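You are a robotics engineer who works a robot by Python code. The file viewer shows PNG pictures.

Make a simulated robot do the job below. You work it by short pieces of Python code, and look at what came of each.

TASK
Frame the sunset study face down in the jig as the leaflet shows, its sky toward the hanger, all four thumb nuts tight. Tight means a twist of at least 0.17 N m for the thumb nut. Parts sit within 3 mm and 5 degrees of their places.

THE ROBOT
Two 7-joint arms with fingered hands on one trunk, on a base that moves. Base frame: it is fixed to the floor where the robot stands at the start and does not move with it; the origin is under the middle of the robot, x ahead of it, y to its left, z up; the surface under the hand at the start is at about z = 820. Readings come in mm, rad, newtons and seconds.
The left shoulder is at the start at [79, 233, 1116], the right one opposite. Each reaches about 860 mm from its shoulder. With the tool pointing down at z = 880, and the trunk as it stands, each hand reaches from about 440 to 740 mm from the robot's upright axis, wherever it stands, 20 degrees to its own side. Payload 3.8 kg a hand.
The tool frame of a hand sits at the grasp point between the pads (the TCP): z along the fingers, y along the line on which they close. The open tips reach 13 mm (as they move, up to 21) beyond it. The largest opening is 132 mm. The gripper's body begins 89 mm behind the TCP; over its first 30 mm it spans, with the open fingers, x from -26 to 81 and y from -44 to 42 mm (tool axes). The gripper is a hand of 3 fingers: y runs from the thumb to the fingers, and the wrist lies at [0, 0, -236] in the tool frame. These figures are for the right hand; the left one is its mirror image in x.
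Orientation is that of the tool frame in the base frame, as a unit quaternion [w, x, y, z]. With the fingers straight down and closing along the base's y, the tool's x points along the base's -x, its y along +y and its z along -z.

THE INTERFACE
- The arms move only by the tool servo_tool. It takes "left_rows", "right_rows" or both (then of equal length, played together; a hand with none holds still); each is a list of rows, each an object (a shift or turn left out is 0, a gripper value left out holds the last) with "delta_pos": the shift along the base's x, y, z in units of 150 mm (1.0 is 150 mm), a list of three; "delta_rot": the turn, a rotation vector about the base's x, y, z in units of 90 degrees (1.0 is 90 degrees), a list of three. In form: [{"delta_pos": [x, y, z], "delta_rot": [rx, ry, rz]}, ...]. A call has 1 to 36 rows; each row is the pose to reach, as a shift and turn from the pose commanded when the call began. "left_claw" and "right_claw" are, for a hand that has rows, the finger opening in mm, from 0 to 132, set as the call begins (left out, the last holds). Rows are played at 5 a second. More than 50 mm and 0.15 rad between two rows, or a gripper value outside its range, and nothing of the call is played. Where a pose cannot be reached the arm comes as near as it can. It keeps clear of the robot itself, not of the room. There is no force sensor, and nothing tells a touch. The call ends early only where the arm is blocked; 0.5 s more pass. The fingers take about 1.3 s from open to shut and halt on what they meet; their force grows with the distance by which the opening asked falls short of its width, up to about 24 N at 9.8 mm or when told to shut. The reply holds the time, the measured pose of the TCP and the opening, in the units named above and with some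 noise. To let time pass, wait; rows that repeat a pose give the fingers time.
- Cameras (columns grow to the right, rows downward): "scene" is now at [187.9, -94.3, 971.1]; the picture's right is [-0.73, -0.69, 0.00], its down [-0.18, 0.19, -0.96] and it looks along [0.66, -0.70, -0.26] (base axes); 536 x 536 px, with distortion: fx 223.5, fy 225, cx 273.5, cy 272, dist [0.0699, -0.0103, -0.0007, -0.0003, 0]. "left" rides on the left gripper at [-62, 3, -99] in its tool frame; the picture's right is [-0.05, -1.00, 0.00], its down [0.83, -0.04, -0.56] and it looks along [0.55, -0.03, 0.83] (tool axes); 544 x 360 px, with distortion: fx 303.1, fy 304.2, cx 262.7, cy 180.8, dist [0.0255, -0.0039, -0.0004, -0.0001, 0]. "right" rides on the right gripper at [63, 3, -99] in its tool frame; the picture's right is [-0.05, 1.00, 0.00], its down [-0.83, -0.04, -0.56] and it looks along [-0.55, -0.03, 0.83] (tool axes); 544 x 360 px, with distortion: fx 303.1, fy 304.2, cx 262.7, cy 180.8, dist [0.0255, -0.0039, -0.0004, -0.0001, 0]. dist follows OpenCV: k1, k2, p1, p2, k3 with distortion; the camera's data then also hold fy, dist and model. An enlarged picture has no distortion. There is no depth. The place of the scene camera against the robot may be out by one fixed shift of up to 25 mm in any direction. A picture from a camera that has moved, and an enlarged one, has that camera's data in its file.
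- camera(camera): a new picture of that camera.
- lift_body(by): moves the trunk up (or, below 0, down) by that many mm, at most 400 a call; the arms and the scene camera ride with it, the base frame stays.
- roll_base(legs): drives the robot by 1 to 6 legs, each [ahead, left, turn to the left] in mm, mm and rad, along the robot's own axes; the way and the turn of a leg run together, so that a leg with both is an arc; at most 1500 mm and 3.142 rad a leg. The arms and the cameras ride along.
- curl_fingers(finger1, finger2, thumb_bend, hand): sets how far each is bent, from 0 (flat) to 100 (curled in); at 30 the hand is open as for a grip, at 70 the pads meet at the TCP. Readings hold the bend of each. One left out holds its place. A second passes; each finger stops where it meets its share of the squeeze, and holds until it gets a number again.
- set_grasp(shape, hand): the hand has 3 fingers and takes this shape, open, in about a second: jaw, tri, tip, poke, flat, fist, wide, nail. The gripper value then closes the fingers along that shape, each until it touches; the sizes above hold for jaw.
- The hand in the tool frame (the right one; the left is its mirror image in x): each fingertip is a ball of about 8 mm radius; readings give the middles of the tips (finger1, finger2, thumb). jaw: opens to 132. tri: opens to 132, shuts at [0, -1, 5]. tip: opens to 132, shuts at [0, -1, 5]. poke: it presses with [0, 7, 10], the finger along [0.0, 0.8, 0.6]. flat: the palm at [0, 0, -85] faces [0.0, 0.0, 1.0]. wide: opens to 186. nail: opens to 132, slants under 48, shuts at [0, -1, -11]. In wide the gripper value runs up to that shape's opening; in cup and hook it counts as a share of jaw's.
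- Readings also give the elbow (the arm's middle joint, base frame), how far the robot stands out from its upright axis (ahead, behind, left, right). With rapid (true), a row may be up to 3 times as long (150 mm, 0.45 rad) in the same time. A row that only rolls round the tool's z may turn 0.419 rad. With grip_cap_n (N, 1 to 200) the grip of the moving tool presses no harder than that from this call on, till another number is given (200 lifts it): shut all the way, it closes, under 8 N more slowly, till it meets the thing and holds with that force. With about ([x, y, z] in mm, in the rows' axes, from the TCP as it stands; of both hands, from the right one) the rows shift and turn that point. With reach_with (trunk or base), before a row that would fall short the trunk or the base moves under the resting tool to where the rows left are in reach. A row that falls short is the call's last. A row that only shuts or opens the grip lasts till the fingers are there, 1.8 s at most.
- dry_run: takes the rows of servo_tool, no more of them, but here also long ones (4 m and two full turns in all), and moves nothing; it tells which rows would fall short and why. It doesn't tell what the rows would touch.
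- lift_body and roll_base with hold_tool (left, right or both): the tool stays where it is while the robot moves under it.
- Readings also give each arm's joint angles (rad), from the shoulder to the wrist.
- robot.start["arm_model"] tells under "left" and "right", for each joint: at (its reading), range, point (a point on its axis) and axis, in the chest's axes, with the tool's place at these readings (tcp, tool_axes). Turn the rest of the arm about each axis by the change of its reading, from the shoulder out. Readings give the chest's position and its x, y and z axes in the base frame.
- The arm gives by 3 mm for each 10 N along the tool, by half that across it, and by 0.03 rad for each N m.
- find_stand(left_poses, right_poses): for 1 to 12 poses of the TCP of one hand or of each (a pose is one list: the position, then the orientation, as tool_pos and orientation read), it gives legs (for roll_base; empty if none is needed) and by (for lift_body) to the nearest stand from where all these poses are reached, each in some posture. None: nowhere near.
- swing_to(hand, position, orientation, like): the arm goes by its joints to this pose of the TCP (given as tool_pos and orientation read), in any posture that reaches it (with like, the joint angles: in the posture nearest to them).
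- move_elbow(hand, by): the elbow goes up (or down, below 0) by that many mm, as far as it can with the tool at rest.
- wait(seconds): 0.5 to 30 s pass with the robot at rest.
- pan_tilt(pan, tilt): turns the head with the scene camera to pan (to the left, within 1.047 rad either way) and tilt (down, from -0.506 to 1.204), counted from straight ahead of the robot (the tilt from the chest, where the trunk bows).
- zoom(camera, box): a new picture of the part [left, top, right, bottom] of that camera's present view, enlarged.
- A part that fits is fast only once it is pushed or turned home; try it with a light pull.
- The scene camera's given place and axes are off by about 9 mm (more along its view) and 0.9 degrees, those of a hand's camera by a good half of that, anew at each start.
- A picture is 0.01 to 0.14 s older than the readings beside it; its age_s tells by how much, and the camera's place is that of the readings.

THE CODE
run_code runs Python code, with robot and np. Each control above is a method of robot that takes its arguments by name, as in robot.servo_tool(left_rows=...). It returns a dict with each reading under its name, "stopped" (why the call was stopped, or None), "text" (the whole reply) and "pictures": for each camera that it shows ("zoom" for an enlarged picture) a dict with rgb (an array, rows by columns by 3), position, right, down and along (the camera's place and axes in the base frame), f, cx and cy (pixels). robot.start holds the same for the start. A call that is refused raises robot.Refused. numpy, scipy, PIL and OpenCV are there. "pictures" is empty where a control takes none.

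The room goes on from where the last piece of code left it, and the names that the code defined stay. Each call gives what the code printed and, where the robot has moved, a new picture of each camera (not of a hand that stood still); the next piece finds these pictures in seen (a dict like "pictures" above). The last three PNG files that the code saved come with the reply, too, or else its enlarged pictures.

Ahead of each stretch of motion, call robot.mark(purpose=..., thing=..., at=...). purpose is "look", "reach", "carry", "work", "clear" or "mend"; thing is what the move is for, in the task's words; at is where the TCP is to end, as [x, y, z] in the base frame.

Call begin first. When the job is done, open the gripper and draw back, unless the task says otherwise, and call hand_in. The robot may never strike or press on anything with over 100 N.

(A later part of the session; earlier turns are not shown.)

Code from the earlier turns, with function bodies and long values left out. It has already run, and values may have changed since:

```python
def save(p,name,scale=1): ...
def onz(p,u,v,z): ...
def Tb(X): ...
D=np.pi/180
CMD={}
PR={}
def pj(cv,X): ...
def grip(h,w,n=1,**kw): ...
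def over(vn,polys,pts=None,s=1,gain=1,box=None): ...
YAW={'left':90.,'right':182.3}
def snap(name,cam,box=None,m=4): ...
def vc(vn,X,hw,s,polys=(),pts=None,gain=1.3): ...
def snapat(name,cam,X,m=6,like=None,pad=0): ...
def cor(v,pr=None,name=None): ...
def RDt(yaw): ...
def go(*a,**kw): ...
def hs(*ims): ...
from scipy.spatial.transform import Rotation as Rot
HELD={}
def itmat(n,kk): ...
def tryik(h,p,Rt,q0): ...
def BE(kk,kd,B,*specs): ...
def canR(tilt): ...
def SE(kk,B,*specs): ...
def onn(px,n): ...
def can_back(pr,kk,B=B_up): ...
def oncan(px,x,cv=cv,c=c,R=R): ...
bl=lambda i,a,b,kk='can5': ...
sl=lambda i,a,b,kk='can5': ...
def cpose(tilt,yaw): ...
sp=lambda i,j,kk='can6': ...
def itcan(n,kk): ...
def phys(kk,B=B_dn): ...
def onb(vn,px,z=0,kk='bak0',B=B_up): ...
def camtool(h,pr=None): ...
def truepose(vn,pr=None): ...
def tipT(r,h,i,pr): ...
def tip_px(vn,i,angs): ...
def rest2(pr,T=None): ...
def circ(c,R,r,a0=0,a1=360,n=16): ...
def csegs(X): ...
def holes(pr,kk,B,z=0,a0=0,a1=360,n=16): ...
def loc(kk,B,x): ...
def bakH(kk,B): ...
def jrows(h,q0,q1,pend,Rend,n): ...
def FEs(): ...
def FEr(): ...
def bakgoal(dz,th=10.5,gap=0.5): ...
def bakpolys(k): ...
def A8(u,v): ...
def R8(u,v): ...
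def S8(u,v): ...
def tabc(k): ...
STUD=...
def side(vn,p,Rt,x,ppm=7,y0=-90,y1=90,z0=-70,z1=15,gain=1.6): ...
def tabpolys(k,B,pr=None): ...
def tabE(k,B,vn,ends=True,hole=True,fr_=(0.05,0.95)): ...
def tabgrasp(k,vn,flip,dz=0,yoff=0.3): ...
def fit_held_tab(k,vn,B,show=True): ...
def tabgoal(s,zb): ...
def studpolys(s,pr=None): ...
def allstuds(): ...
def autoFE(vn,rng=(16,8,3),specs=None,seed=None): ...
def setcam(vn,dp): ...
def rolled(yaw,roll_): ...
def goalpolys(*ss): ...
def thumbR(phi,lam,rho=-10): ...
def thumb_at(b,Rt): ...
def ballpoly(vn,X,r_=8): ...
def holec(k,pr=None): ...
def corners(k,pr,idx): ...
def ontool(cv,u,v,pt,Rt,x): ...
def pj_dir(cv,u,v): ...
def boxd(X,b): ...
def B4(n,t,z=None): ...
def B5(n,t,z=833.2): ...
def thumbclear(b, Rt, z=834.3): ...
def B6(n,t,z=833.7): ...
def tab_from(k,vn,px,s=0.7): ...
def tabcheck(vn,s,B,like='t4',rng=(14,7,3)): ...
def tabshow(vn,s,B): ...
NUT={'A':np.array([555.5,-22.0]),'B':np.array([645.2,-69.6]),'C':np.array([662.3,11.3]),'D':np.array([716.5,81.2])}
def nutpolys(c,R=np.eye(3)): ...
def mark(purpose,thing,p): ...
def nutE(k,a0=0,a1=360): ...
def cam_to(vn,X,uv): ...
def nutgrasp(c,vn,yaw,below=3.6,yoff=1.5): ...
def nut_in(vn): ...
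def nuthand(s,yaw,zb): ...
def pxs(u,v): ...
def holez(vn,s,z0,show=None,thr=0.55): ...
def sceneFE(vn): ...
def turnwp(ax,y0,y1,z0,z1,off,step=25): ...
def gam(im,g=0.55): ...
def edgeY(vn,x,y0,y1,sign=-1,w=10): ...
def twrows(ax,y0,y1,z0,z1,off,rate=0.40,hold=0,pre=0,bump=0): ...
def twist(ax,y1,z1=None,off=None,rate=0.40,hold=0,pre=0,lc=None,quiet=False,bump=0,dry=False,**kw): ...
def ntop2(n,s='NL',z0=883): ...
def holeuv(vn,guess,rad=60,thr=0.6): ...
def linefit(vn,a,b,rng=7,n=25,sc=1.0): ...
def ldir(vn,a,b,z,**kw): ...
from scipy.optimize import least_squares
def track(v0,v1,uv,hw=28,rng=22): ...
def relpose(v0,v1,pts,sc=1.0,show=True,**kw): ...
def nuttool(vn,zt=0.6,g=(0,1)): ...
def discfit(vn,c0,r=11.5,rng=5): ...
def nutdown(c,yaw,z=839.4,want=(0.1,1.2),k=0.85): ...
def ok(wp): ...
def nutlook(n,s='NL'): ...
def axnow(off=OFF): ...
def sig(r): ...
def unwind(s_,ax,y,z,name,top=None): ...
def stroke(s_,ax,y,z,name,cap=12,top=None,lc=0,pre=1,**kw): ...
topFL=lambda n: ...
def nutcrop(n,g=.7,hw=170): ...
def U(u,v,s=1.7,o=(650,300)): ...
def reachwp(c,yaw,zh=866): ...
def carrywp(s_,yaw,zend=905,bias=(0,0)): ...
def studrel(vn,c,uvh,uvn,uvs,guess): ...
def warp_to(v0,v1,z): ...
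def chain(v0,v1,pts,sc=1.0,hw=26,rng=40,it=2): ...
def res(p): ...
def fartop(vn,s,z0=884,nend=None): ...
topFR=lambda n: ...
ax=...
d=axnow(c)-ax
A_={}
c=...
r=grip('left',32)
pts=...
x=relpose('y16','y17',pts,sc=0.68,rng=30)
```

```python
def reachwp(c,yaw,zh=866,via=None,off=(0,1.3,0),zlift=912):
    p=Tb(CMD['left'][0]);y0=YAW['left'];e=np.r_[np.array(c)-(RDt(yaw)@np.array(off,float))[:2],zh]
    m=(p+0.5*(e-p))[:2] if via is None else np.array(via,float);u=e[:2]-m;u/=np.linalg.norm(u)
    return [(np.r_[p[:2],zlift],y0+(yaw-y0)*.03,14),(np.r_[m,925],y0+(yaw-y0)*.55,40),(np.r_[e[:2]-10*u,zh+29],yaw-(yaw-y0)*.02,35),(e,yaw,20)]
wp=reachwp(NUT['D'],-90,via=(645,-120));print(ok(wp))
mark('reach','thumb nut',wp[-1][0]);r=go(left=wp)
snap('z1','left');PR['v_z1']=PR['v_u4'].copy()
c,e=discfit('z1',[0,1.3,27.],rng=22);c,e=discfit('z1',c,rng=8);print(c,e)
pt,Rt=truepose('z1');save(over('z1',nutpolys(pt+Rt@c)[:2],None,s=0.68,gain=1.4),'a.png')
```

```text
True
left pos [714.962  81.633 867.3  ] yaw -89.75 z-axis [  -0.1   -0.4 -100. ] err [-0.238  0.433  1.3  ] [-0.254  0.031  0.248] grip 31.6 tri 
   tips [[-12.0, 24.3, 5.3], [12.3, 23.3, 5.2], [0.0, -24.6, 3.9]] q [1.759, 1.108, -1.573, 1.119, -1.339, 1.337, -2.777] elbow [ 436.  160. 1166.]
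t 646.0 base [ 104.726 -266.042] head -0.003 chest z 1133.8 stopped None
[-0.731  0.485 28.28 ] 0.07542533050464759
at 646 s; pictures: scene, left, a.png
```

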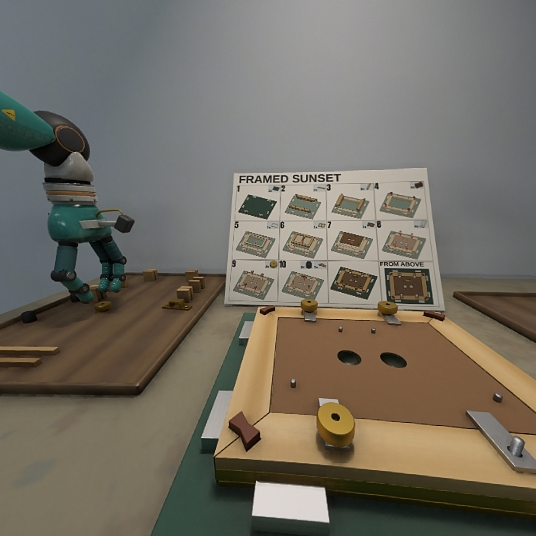

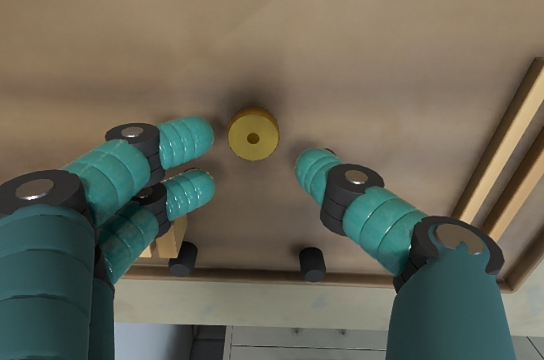

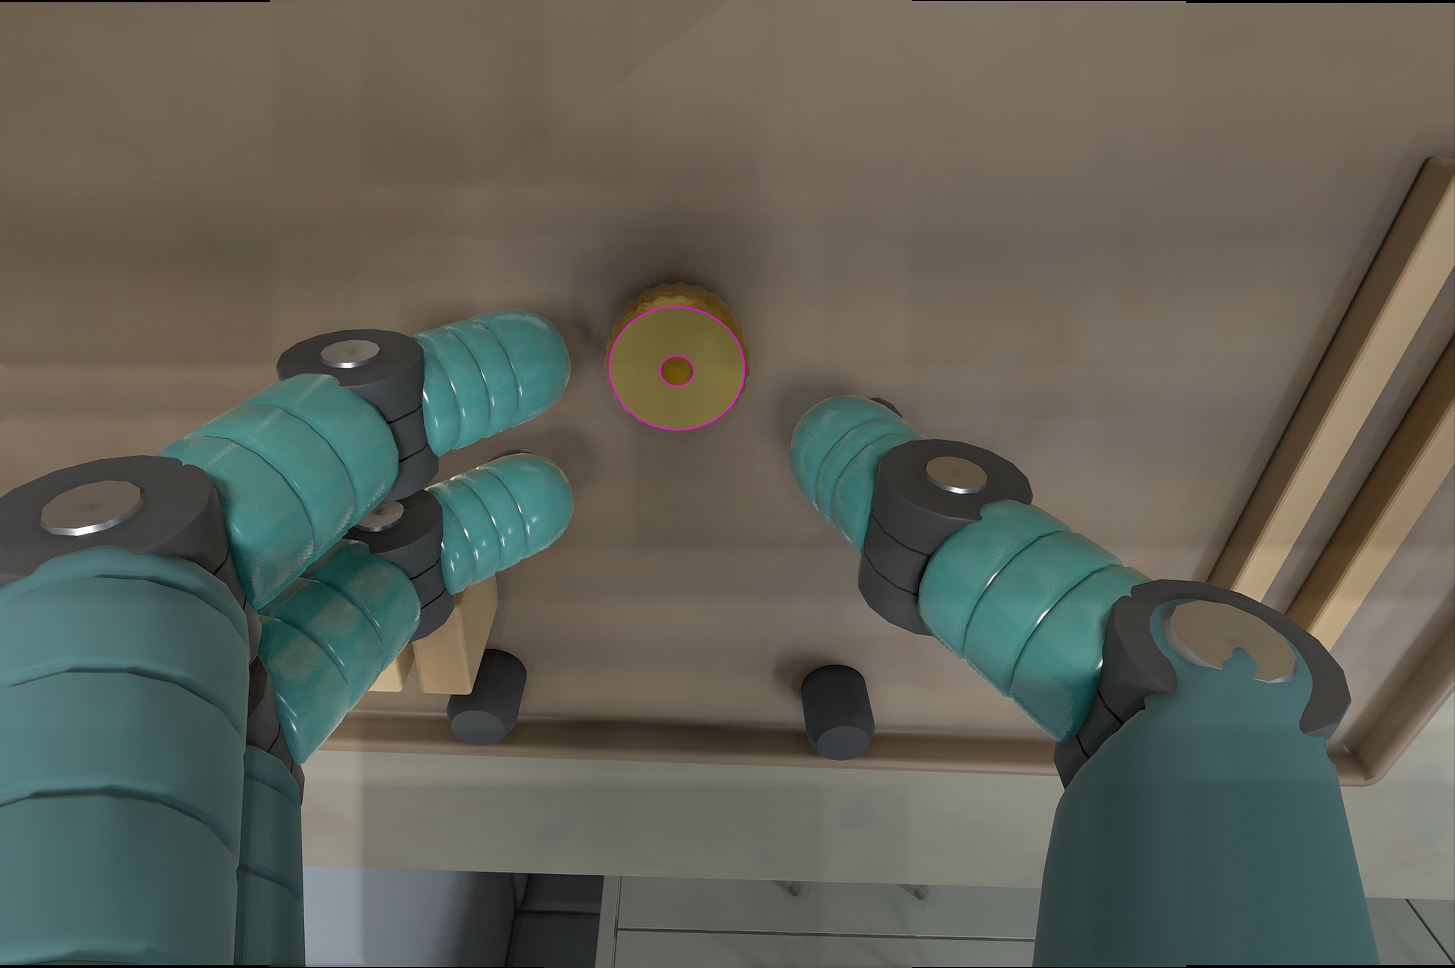

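```python
snapat('z1b','left',[[675,173,833],[758,170,833]],m=6,like='z1',pad=22)
wp=nutdown(c,-90,z=839.0);mark('reach','thumb nut',wp[-1][0])
go(left=wp,quiet=True)
r=grip('left',0,grip_cap_n=10)
snap('z2','left');PR['v_z2']=PR['v_u4'].copy();c,e=discfit('z2',[0,1.2,1.5],rng=10);print(c,e)
snapat('z2b','left',[[675,173,833],[758,170,833]],m=6,like='z2',pad=22)
pt,Rt=truepose('z2');save(vc('z2',pt+Rt@c,260,1.4,nutpolys(pt+Rt@c)),'a.png');save(gam(cor('z1b')['rgb']),'b.png',1.3)
HELD['nut']=(c,HELD['nut'][1]);best=None
for y in (140,150,155,160,165,170,180):
    if ok(carrywp('NR',y)+[(np.r_[STUD['NR'],883],y,20)]): best=y
    else: break
print(best)
```

```text
left pos [714.345  81.805 840.3  ] yaw -89.75 z-axis [   0.2   -0.4 -100. ] err [-0.248  1.312  1.3  ] [-0.222 -0.128  0.248] grip 16.4 tri 
   tips [[-11.5, 15.9, 6.6], [11.7, 15.6, 5.1], [-0.6, -17.0, 4.0]] q [1.714, 1.087, -1.574, 1.105, -1.353, 1.29, -2.779] elbow [ 434.  157. 1154.]
t 649.0 base [ 104.818 -266.002] head -0.003 chest z 1133.8 stopped None
[-0.156  0.988  1.019] 0.41116100410910056
None
at 649 s; pictures: scene, left, a.png, b.png
```

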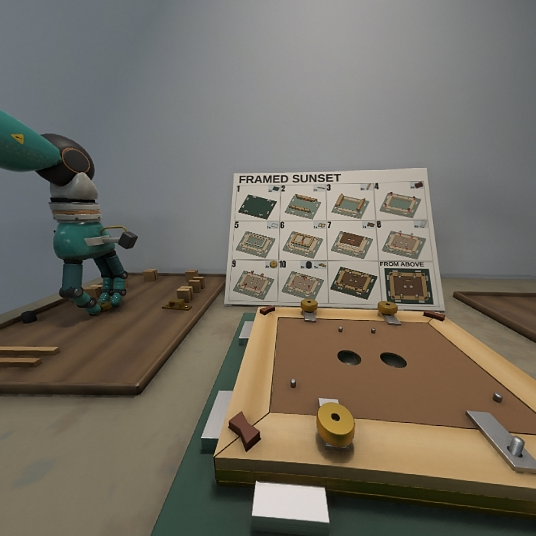

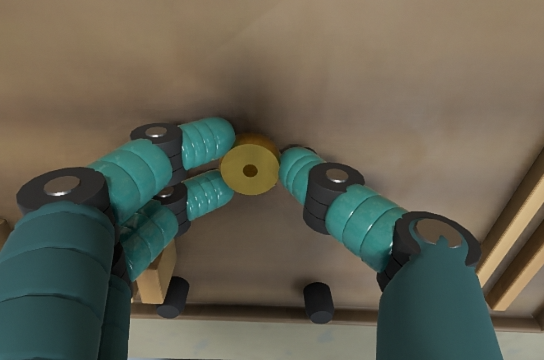

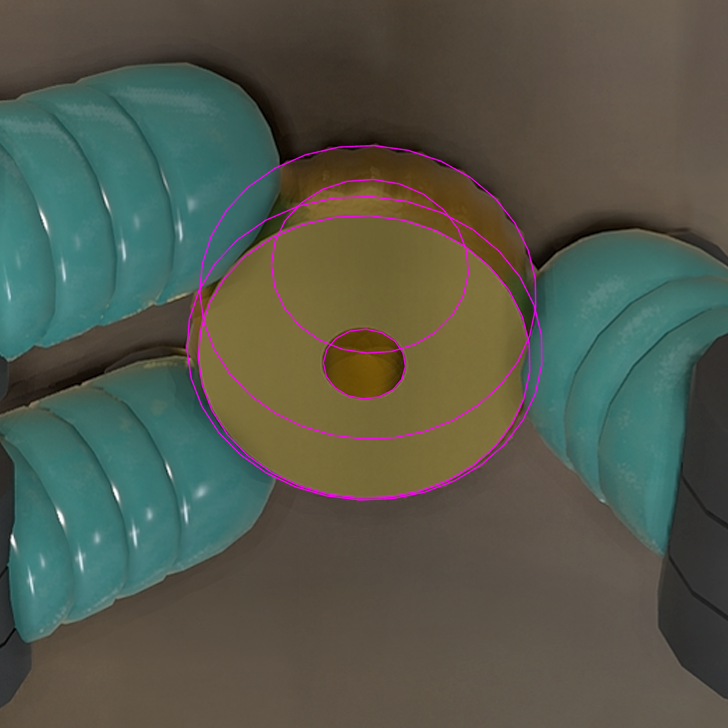

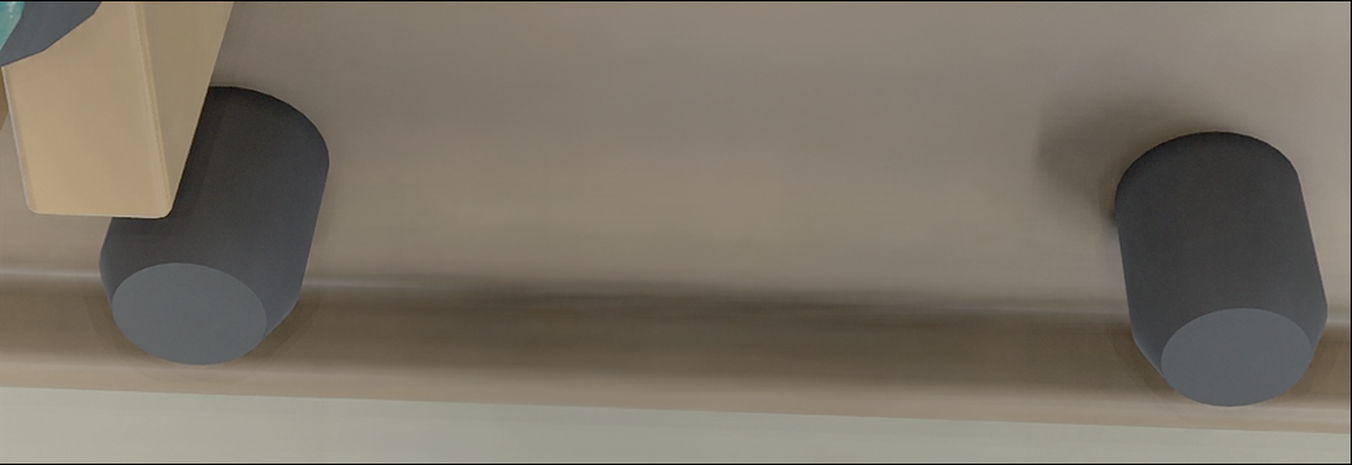

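```python
for y in (140,120,100): go(left=carrywp('NR',y,912)+[(np.r_[STUD['NR'],883],y,20)],dry=True)
```

```text
36 rows; left hand would fall short: row 14, 15, 16, 17, 18 (row 14: joint 7 at its end (1 is at the shoulder); short by 9.0 mm and 1.501 rad; another posture of the arm reaches the last pose; with reach_with the robot looks for a place from which the rows are in reach)
left fingertips at the last pose, as now bent (base frame): [[243.0, -552.0, 877.0], [253.0, -574.0, 878.0], [278.0, -548.0, 879.0]]
34 rows; left hand would fall short: row 14, 15, 16, 17 (row 14: joint 7 at its end (1 is at the shoulder); short by 10.0 mm and 1.501 rad; another posture of the arm reaches the last pose; with reach_with the robot looks for a place from which the rows are in reach)
left fingertips at the last pose, as now bent (base frame): [[245.0, -546.0, 877.0], [248.0, -570.0, 878.0], [280.0, -554.0, 879.0]]
32 rows; left hand would fall short: row 14, 15, 16 (row 14: joint 7 at its end (1 is at the shoulder); short by 12.0 mm and 1.536 rad; another posture of the arm reaches the last pose; with reach_with the robot looks for a place from which the rows are in reach)
left fingertips at the last pose, as now bent (base frame): [[249.0, -541.0, 877.0], [244.0, -564.0, 878.0], [280.0, -560.0, 879.0]]
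at 649 s; pictures: scene
```

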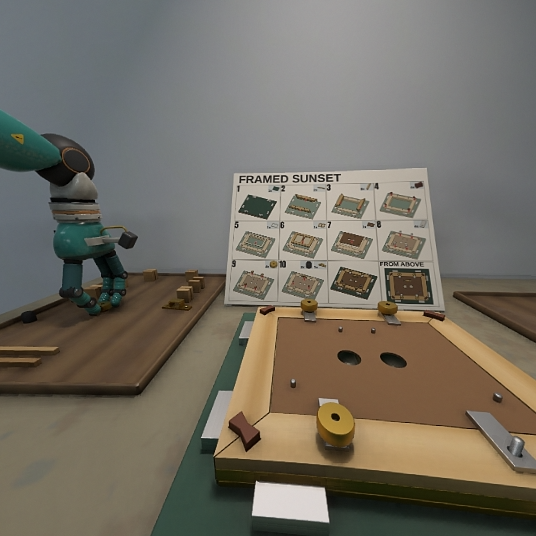

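```python
def torows(h,poses):
    p0,R0_=CMD[h];rows=[];prev=np.zeros(3)
    for p,Rm in poses:
        rv=Rot.from_matrix(Rm@R0_.T).as_rotvec();a=np.linalg.norm(rv)
        if a>1e-6:
            alt=rv*(a-2*np.pi)/a
            if np.linalg.norm(alt-prev)<np.linalg.norm(rv-prev): rv=alt
        prev=rv
        rows.append({'delta_pos':[float(x) for x in (p-p0)/150],'delta_rot':[float(x) for x in rv/(np.pi/2)]})
    return rows
best=None
for y in (140,150,155,160,165,170,175,180):
    if ok(carrywp('NR',y,912)+[(np.r_[STUD['NR'],883],y,20)]): best=y
    else: break
print(best)
```

```text
180
at 649 s; pictures: scene
```

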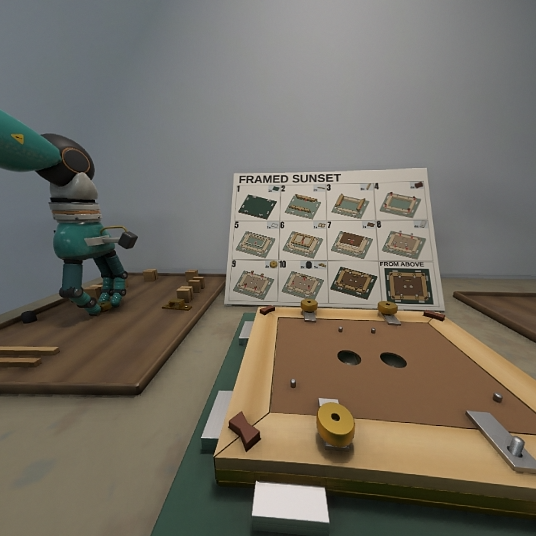

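```python
wp=carrywp('NR',170,913,(0.3,0.8));print(ok(wp));mark('carry','thumb nut',np.r_[STUD['NR'],886])
go(left=wp)
nutlook('z3','NR');c,e=discfit('z3',HELD['nut'][0],rng=8);print(c,e)
pt,Rt=truepose('z3');print(pt+Rt@c)
save(over('z3',nutpolys(pt+Rt@c)[:2],None,s=0.68,gain=1.4),'a.png');save(gam(cor('z3s')['rgb'],.7),'b.png',1.6)
```

```text
True
left pos [ 461.102 -406.859  913.9  ] yaw 170.10 z-axis [   0.2    0.2 -100. ] err [ 0.877 -0.106  0.9  ] [ 0.127 -0.101  0.098] grip 16.0 tri 
   tips [[-12.2, 15.3, 4.9], [11.9, 15.0, 4.2], [-0.3, -18.2, 3.6]] q [2.419, 0.264, -1.826, 1.602, -1.035, 1.035, 2.995] elbow [ 439. -142. 1291.]
t 657.2 base [ 104.818 -266.002] head -0.003 chest z 1135.9 stopped None
[0.1   0.342 1.6  ] 0.3197201436891309
[ 461.11  -407.308  910.992]
at 657 s; pictures: scene, left, a.png, b.png
```

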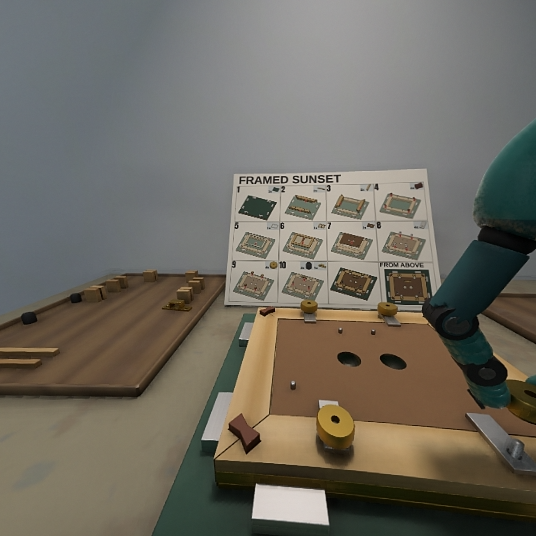

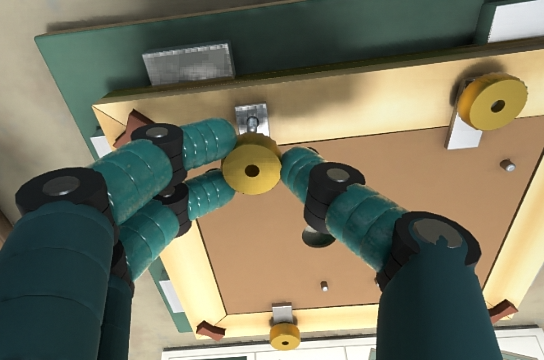

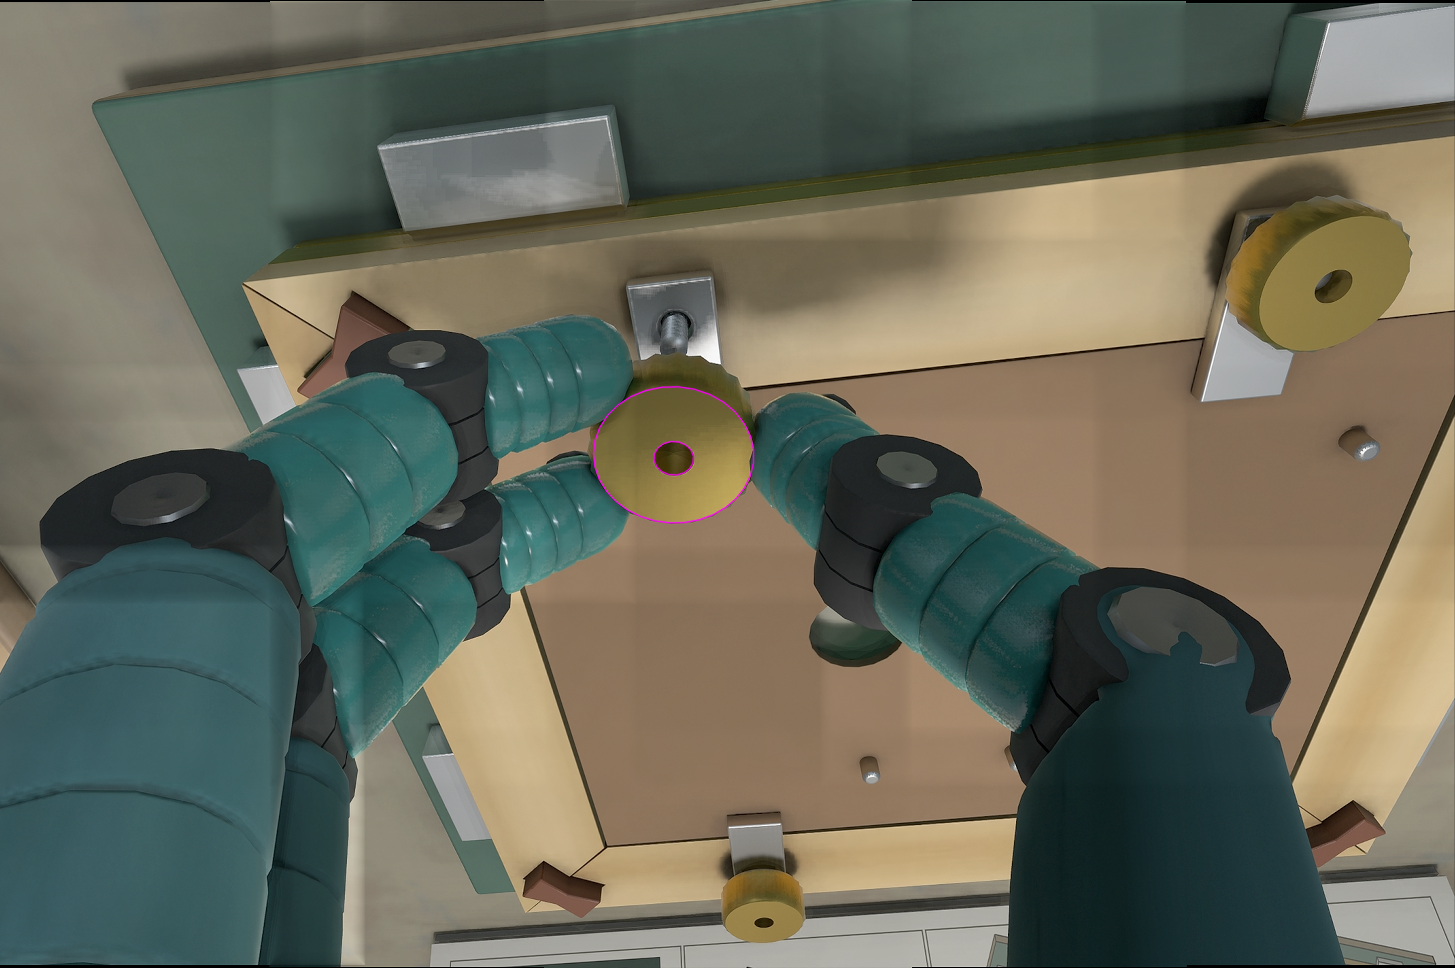

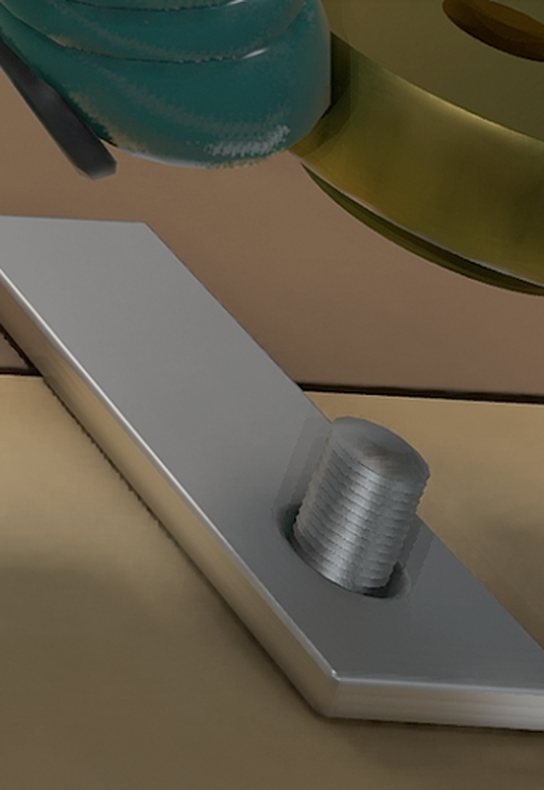

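```python
cNL,e=discfit('z3',Rt.T@(np.r_[STUD['NL']+[0,1.5],881.9]-pt),rng=14);cNL,e=discfit('z3',cNL,rng=5);print(cNL,e,pt+Rt@cNL)
snap('z3t','scene',[447,375,536,464],m=6);PR['v_z3t']=PR['v_u4s'].copy()
snapat('z3z','left',[np.r_[STUD['NR'],873]],m=6,like='z3')
print(cor('z3t')['rgb'].shape,cor('z3z')['rgb'].shape)
save(gam(cor('z3t')['rgb'],.7),'a.png',1.6);save(gam(cor('z3z')['rgb'],.7),'b.png',2.5)
```

```text
[ -19.306 -107.467   32.308] 0.22170927624740458 [ 460.496 -297.659  880.671]
(503, 489, 3) (358, 544, 3)
at 657 s; pictures: a.png, b.png
```

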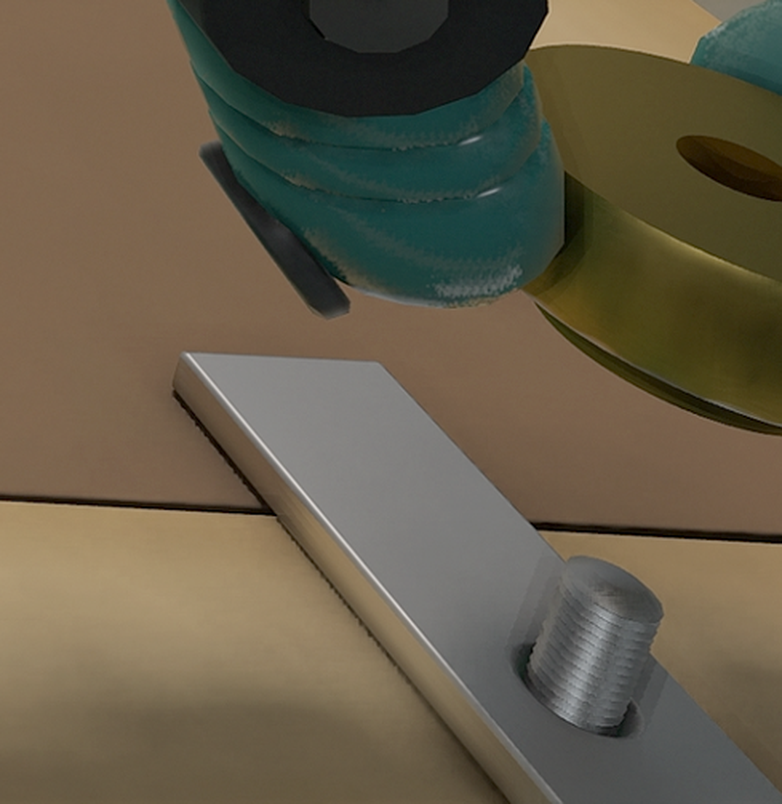

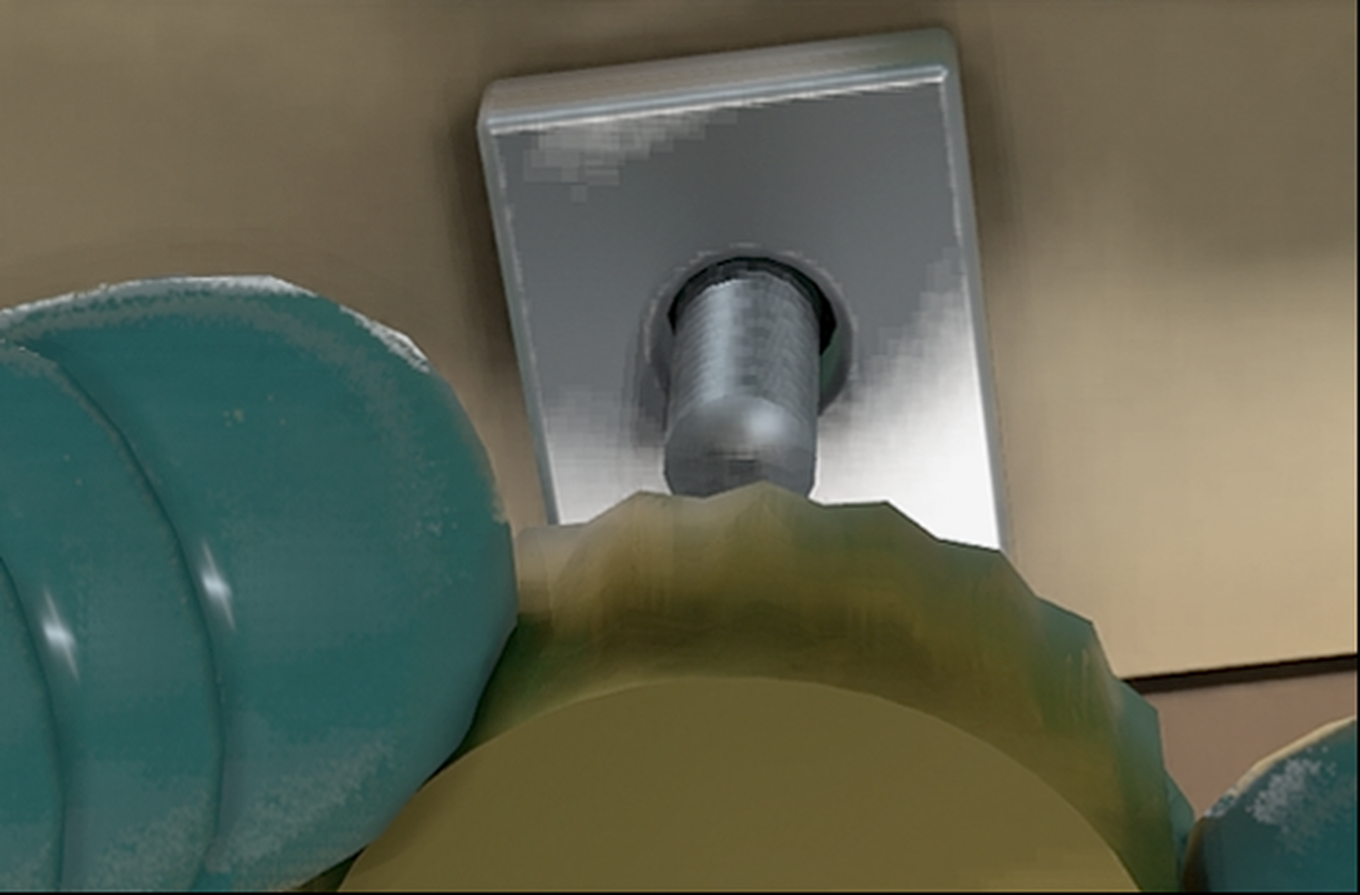

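```python
cz=cor('z3z');cs=cor('z3t');N0=pt+Rt@c
uvh=np.array([740,463])/2.5;un=np.array([738,169])/1.6;us=np.array([614,595])/1.6
def res(d): return np.r_[(pj(cz,N0+d)[0]-uvh)/12,((pj(cs,N0+d)[0]-pj(cs,N0)[0])-(us-un))/10]
s=least_squares(res,[0,0,-35]);d=s.x;print(d,s.fun,N0+d)
print('hand only',onz(cz,*uvh,(pt+Rt@cNL)[2]-4.6)-N0)
S=N0+d;pol=[circ(S,np.eye(3),2.5),circ(S-[0,0,9.4],np.eye(3),2.5)]
cam_to('z3t',N0,un)
save(over('z3t',pol+nutpolys(N0),None,s=1.6,gain=1.6),'a.png');save(vc('z3z',S,130,3,pol,gain=1.4),'b.png')
```

```text
[ -1.237  -0.721 -35.551] [-0.119 -0.211 -0.093 -0.167] [ 459.874 -408.028  875.441]
hand only [ -1.283  -0.583 -34.922]
at 657 s; pictures: a.png, b.png
```

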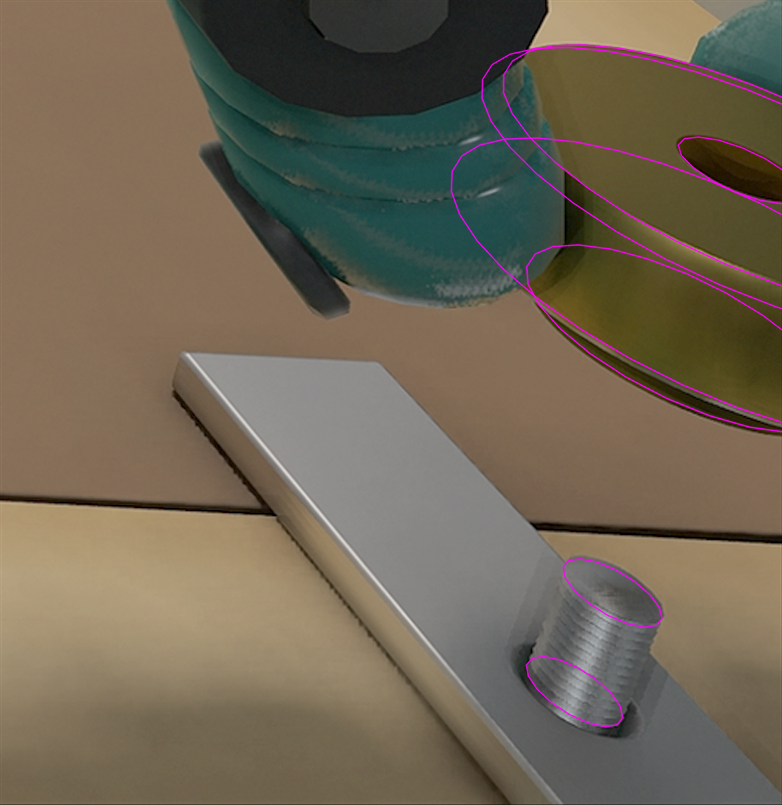

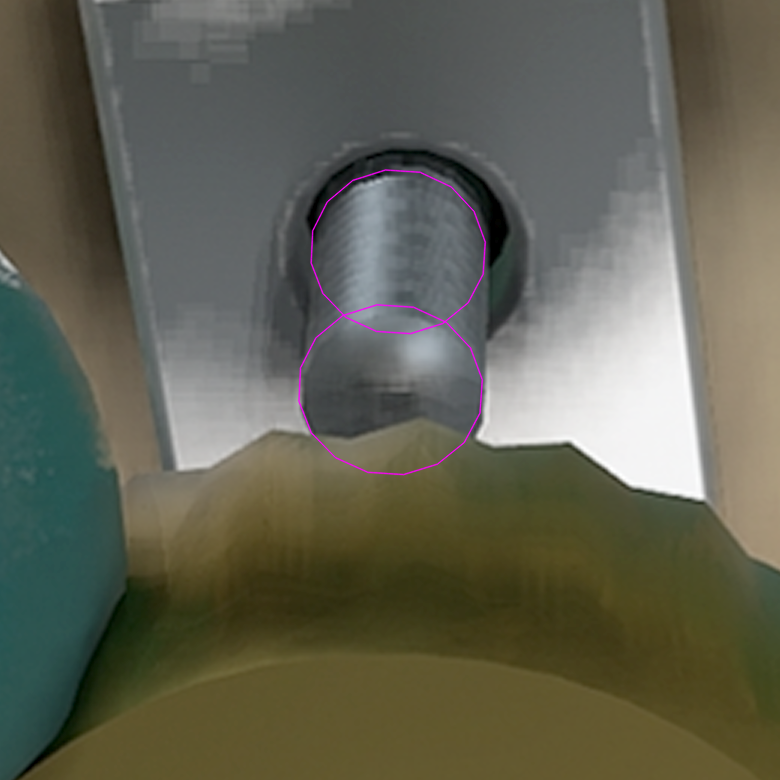

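```python
HELD['nut']=(np.array([0.1,0.35,1.5]),HELD['nut'][1])
p=Tb(CMD['left'][0]);q=np.r_[p[:2]+[-1.0,-0.7],p[2]-18.3]
go(left=[(q+[0,0,6],167,8),(q,167,6)])
nutlook('z4','NR');c4,e=discfit('z4',HELD['nut'][0],rng=8);print(c4,e)
snap('z4t','scene',[447,395,536,484],m=6);PR['v_z4t']=PR['v_u4s'].copy()
pts=[(628,287,867.9),(711,277,867.9),(244,285,863.9),(379,148,846),(608,114,846),(1201,400,867.9),(1282,393,867.9),(1364,450,869.9),(870,775,869.9),(606,847,863.9),(763,922,881.9),(95,104,828),(1333,286,881.9),(729,825,867.9)]
chain('z3','z4',pts,sc=0.68);p4,R4=truepose('z4');N4=p4+R4@c4;print(N4,'stud rel',S-N4)
cam_to('z4t',S,us+[cor('z4t')['cx']-cor('z3t')['cx'],cor('z4t')['cy']-cor('z3t')['cy']])
save(over('z4t',pol+nutpolys(N4),None,s=1.6,gain=1.6),'a.png')
```

```text
left pos [ 459.931 -407.684  894.2  ] yaw 167.09 z-axis [  -0.     0.4 -100. ] err [ 0.706 -0.231 -0.5  ] [0.228 0.02  0.09 ] grip 16.0 tri 
   tips [[-12.2, 15.3, 4.9], [11.9, 15.0, 4.2], [-0.3, -18.2, 3.6]] q [2.389, 0.241, -1.841, 1.6, -1.068, 1.009, 2.964] elbow [ 447. -147. 1280.]
t 658.5 base [ 104.818 -266.002] head -0.003 chest z 1135.9 stopped None
[0.163 0.34  1.673] 0.2976397849108753
chain 11 pts rms 1.02 [-0.002  0.004  0.002 -2.835 -1.243  1.076]
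[ 459.866 -408.007  891.889] stud rel [  0.008  -0.021 -16.449]
at 659 s; pictures: scene, left, a.png
```

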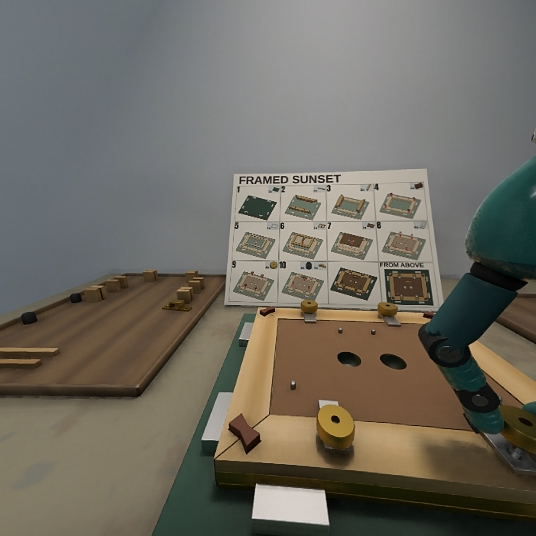

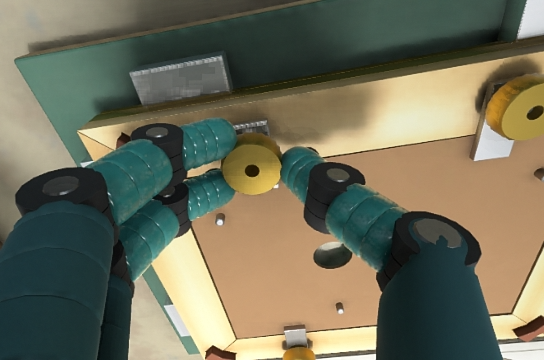

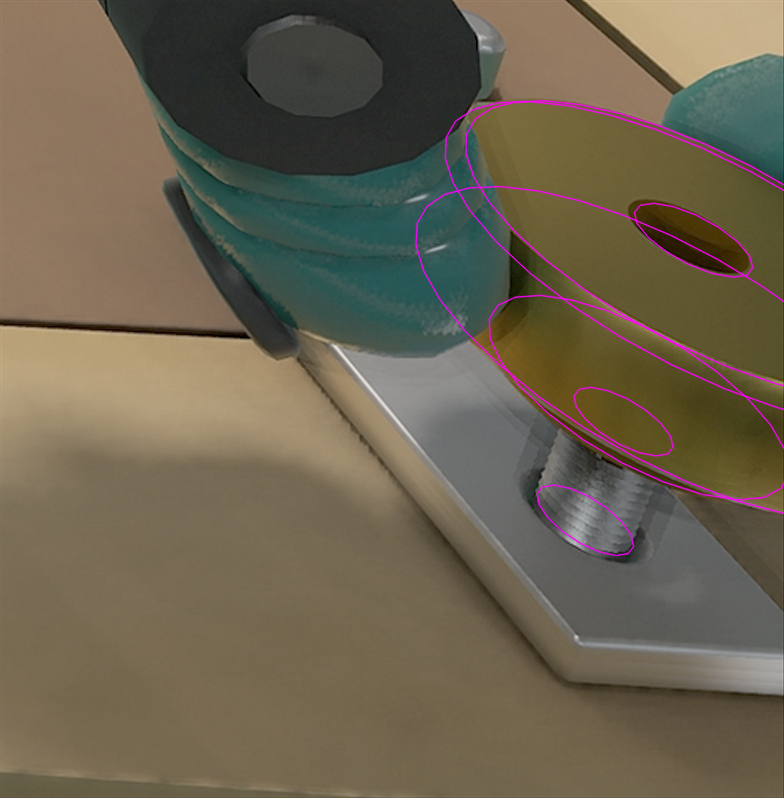

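```python
q=np.r_[Tb(CMD['left'][0])[:2]+[-0.1,-0.1],883.2]
go(left=[(q,None,3.5)])
nutlook('z5','NR');c5,e=discfit('z5',HELD['nut'][0],rng=8);print(c5,e)
snap('z5t','scene',[447,395,536,484],m=6);PR['v_z5t']=PR['v_u4s'].copy()
chain('z3','z5',pts,sc=0.68);p5,R5=truepose('z5');N5=p5+R5@c5;print(N5,'rel NL nut top',N5[2]-(pt+Rt@cNL)[2])
save(gam(cor('z5t')['rgb'],.7),'a.png',1.5)
OFF=np.array([0.2,0.6,1.0]);HELD['nut']=(OFF,HELD['nut'][1]);ax=axnow(OFF)
for y in (-160,-168,-172): twist(ax,y,882.6,dry=True)
```

```text
left pos [ 458.668 -409.31   885.3  ] yaw 167.09 z-axis [  -0.     0.4 -100. ] err [-0.457 -1.757  2.1  ] [0.228 0.02  0.09 ] grip 16.1 tri 
   tips [[-11.8, 14.1, 4.9], [11.9, 15.0, 4.2], [-0.3, -18.2, 3.6]] q [2.377, 0.229, -1.854, 1.595, -1.079, 0.993, 2.971] elbow [ 447. -150. 1274.]
t 660.0 base [ 104.818 -266.002] head -0.003 chest z 1135.9 stopped None
[0.011 0.108 0.583] 0.20220233993362363
chain 9 pts rms 1.23 [-0.003  0.005 -0.    -2.3   -0.312  1.318]
[ 459.689 -408.024  884.04 ] rel NL nut top 3.36984307802652
every row is in reach
left fingertips at the last pose, as now bent (base frame): [[249.0, -568.0, 878.0], [273.0, -571.0, 878.0], [263.0, -537.0, 879.0]]
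every row is in reach
left fingertips at the last pose, as now bent (base frame): [[247.0, -566.0, 878.0], [271.0, -572.0, 878.0], [265.0, -537.0, 879.0]]
every row is in reach
left fingertips at the last pose, as now bent (base frame): [[247.0, -565.0, 878.0], [270.0, -573.0, 878.0], [267.0, -538.0, 879.0]]
at 660 s; pictures: scene, left, a.png
```

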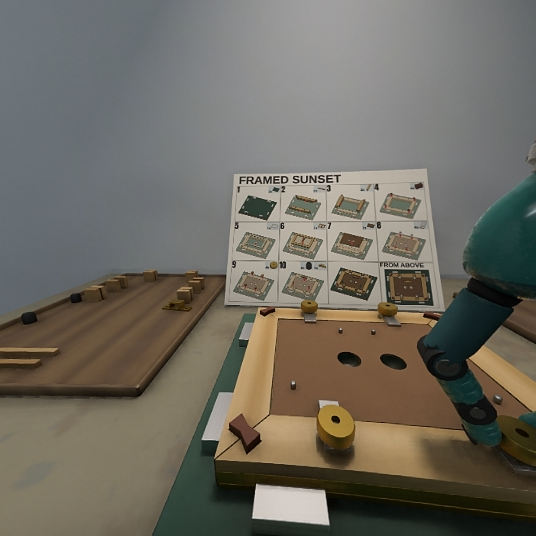

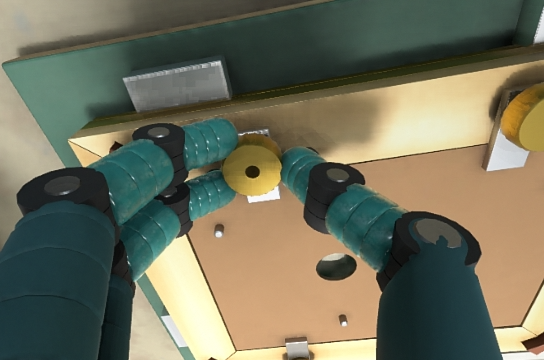

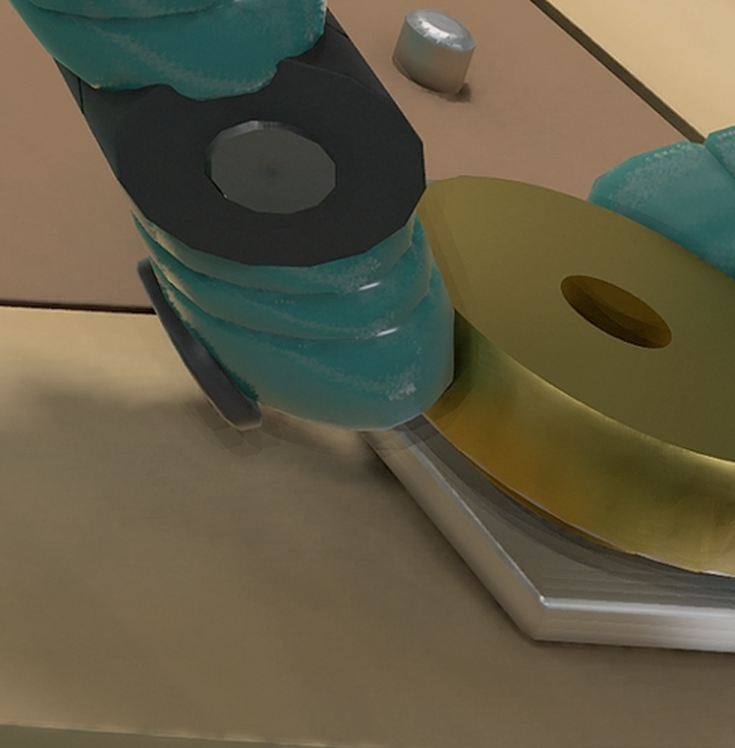

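```python
mark('work','thumb nut',np.r_[ax,883])
c=stroke('NR',ax,-169,882.6,'z6',cap=10,pre=0)
snap('z6t','scene',[447,395,536,484],m=6);PR['v_z6t']=PR['v_u4s'].copy()
save(hs(gam(cor('z5t')['rgb'],.7),gam(cor('z6t')['rgb'],.7)),'a.png',1.5)
save(hs(nutcrop('z5'),nutcrop('z6')),'b.png',2.1)
```

```text
z6 held: nut in hand [ 0.12 -0.    0.49] 0.22 fingers 14.1 15.0 lag -0.43 j7 -2.77
at 663 s; pictures: scene, left, a.png, b.png
```

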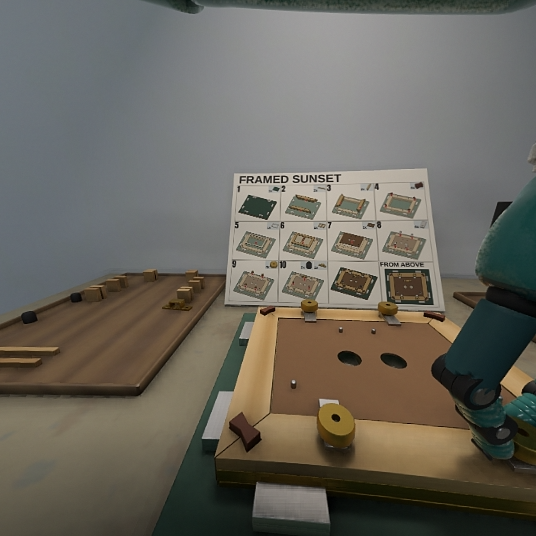

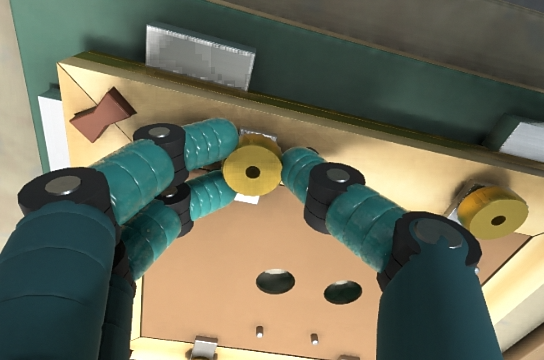

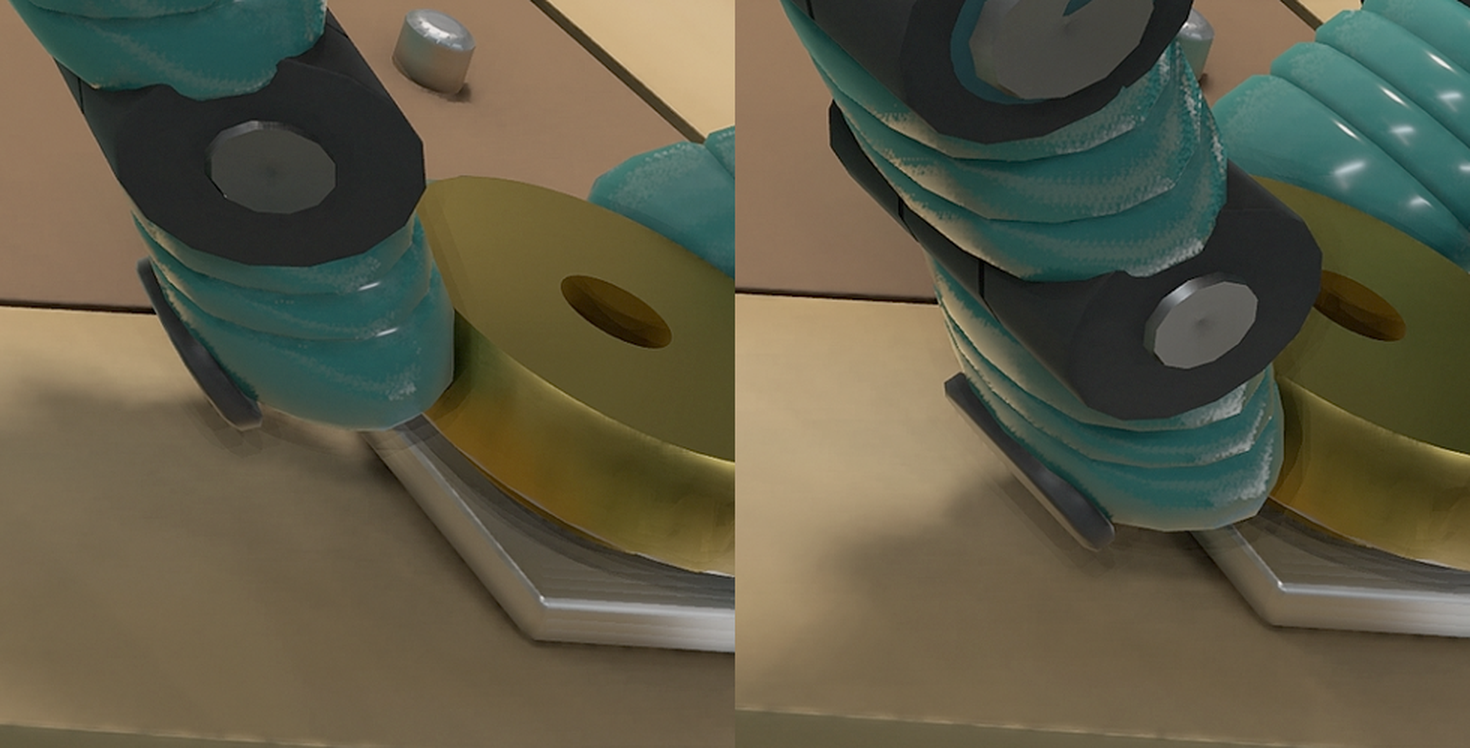

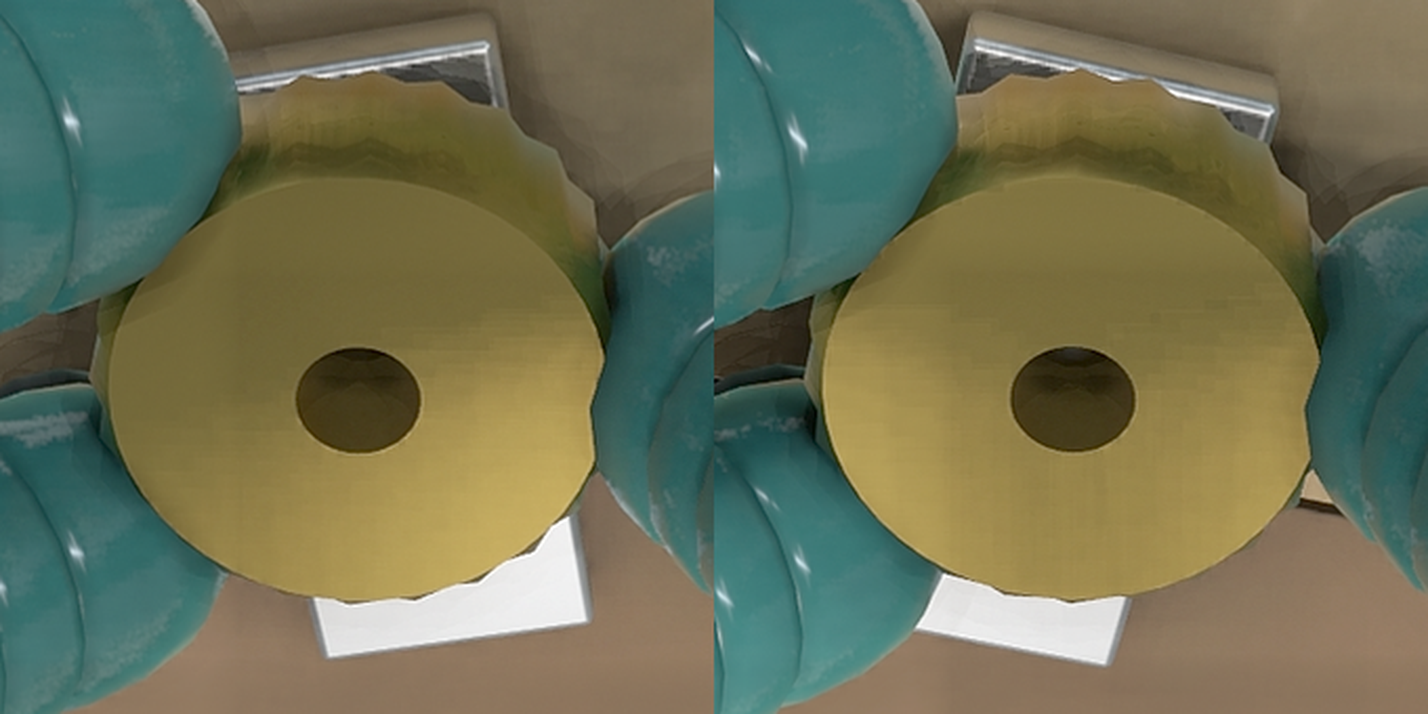

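```python
twist(ax,160,884.4,dry=True)
zs=[(884.4,883.9),(883.8,883.3),(883.2,882.7)];k=7
for z0,z1 in zs:
    c=unwind('NR',ax,160,z0,'z%d'%k);d=axnow(c)-ax
    if np.linalg.norm(d)>2.5: print('off centre',d);break
    ax=ax+0.3*d
    c=stroke('NR',ax,-175,z1,'z%d'%(k+1));k+=2
save(hs(nutcrop('z%d'%(k-2)),nutcrop('z%d'%(k-1))),'b.png',2.1)
```

```text
every row is in reach
left fingertips at the last pose, as now bent (base frame): [[244.0, -557.0, 880.0], [261.0, -574.0, 880.0], [274.0, -542.0, 881.0]]
z7 open: nut in hand [ 0.2  -0.49  0.03] 0.21 axis would be [ 459.56  -407.159] 
z8 held: nut in hand [0.18 0.47 0.1 ] 0.2 fingers 15.3 14.8 lag -0.10 j7 -2.87 
z9 open: nut in hand [ 0.34 -0.22  1.23] 0.23 axis would be [ 459.704 -407.153] 
z10 held: nut in hand [0.55 0.64 1.6 ] 0.27 fingers 15.3 14.8 lag -0.10 j7 -2.88 
z11 open: nut in hand [ 0.7  -0.06  1.89] 0.21 axis would be [ 460.113 -407.209] 
z12 held: nut in hand [0.92 0.75 1.93] 0.25 fingers 13.9 16.2 lag -0.10 j7 -2.87
at 690 s; pictures: scene, left, b.png
```

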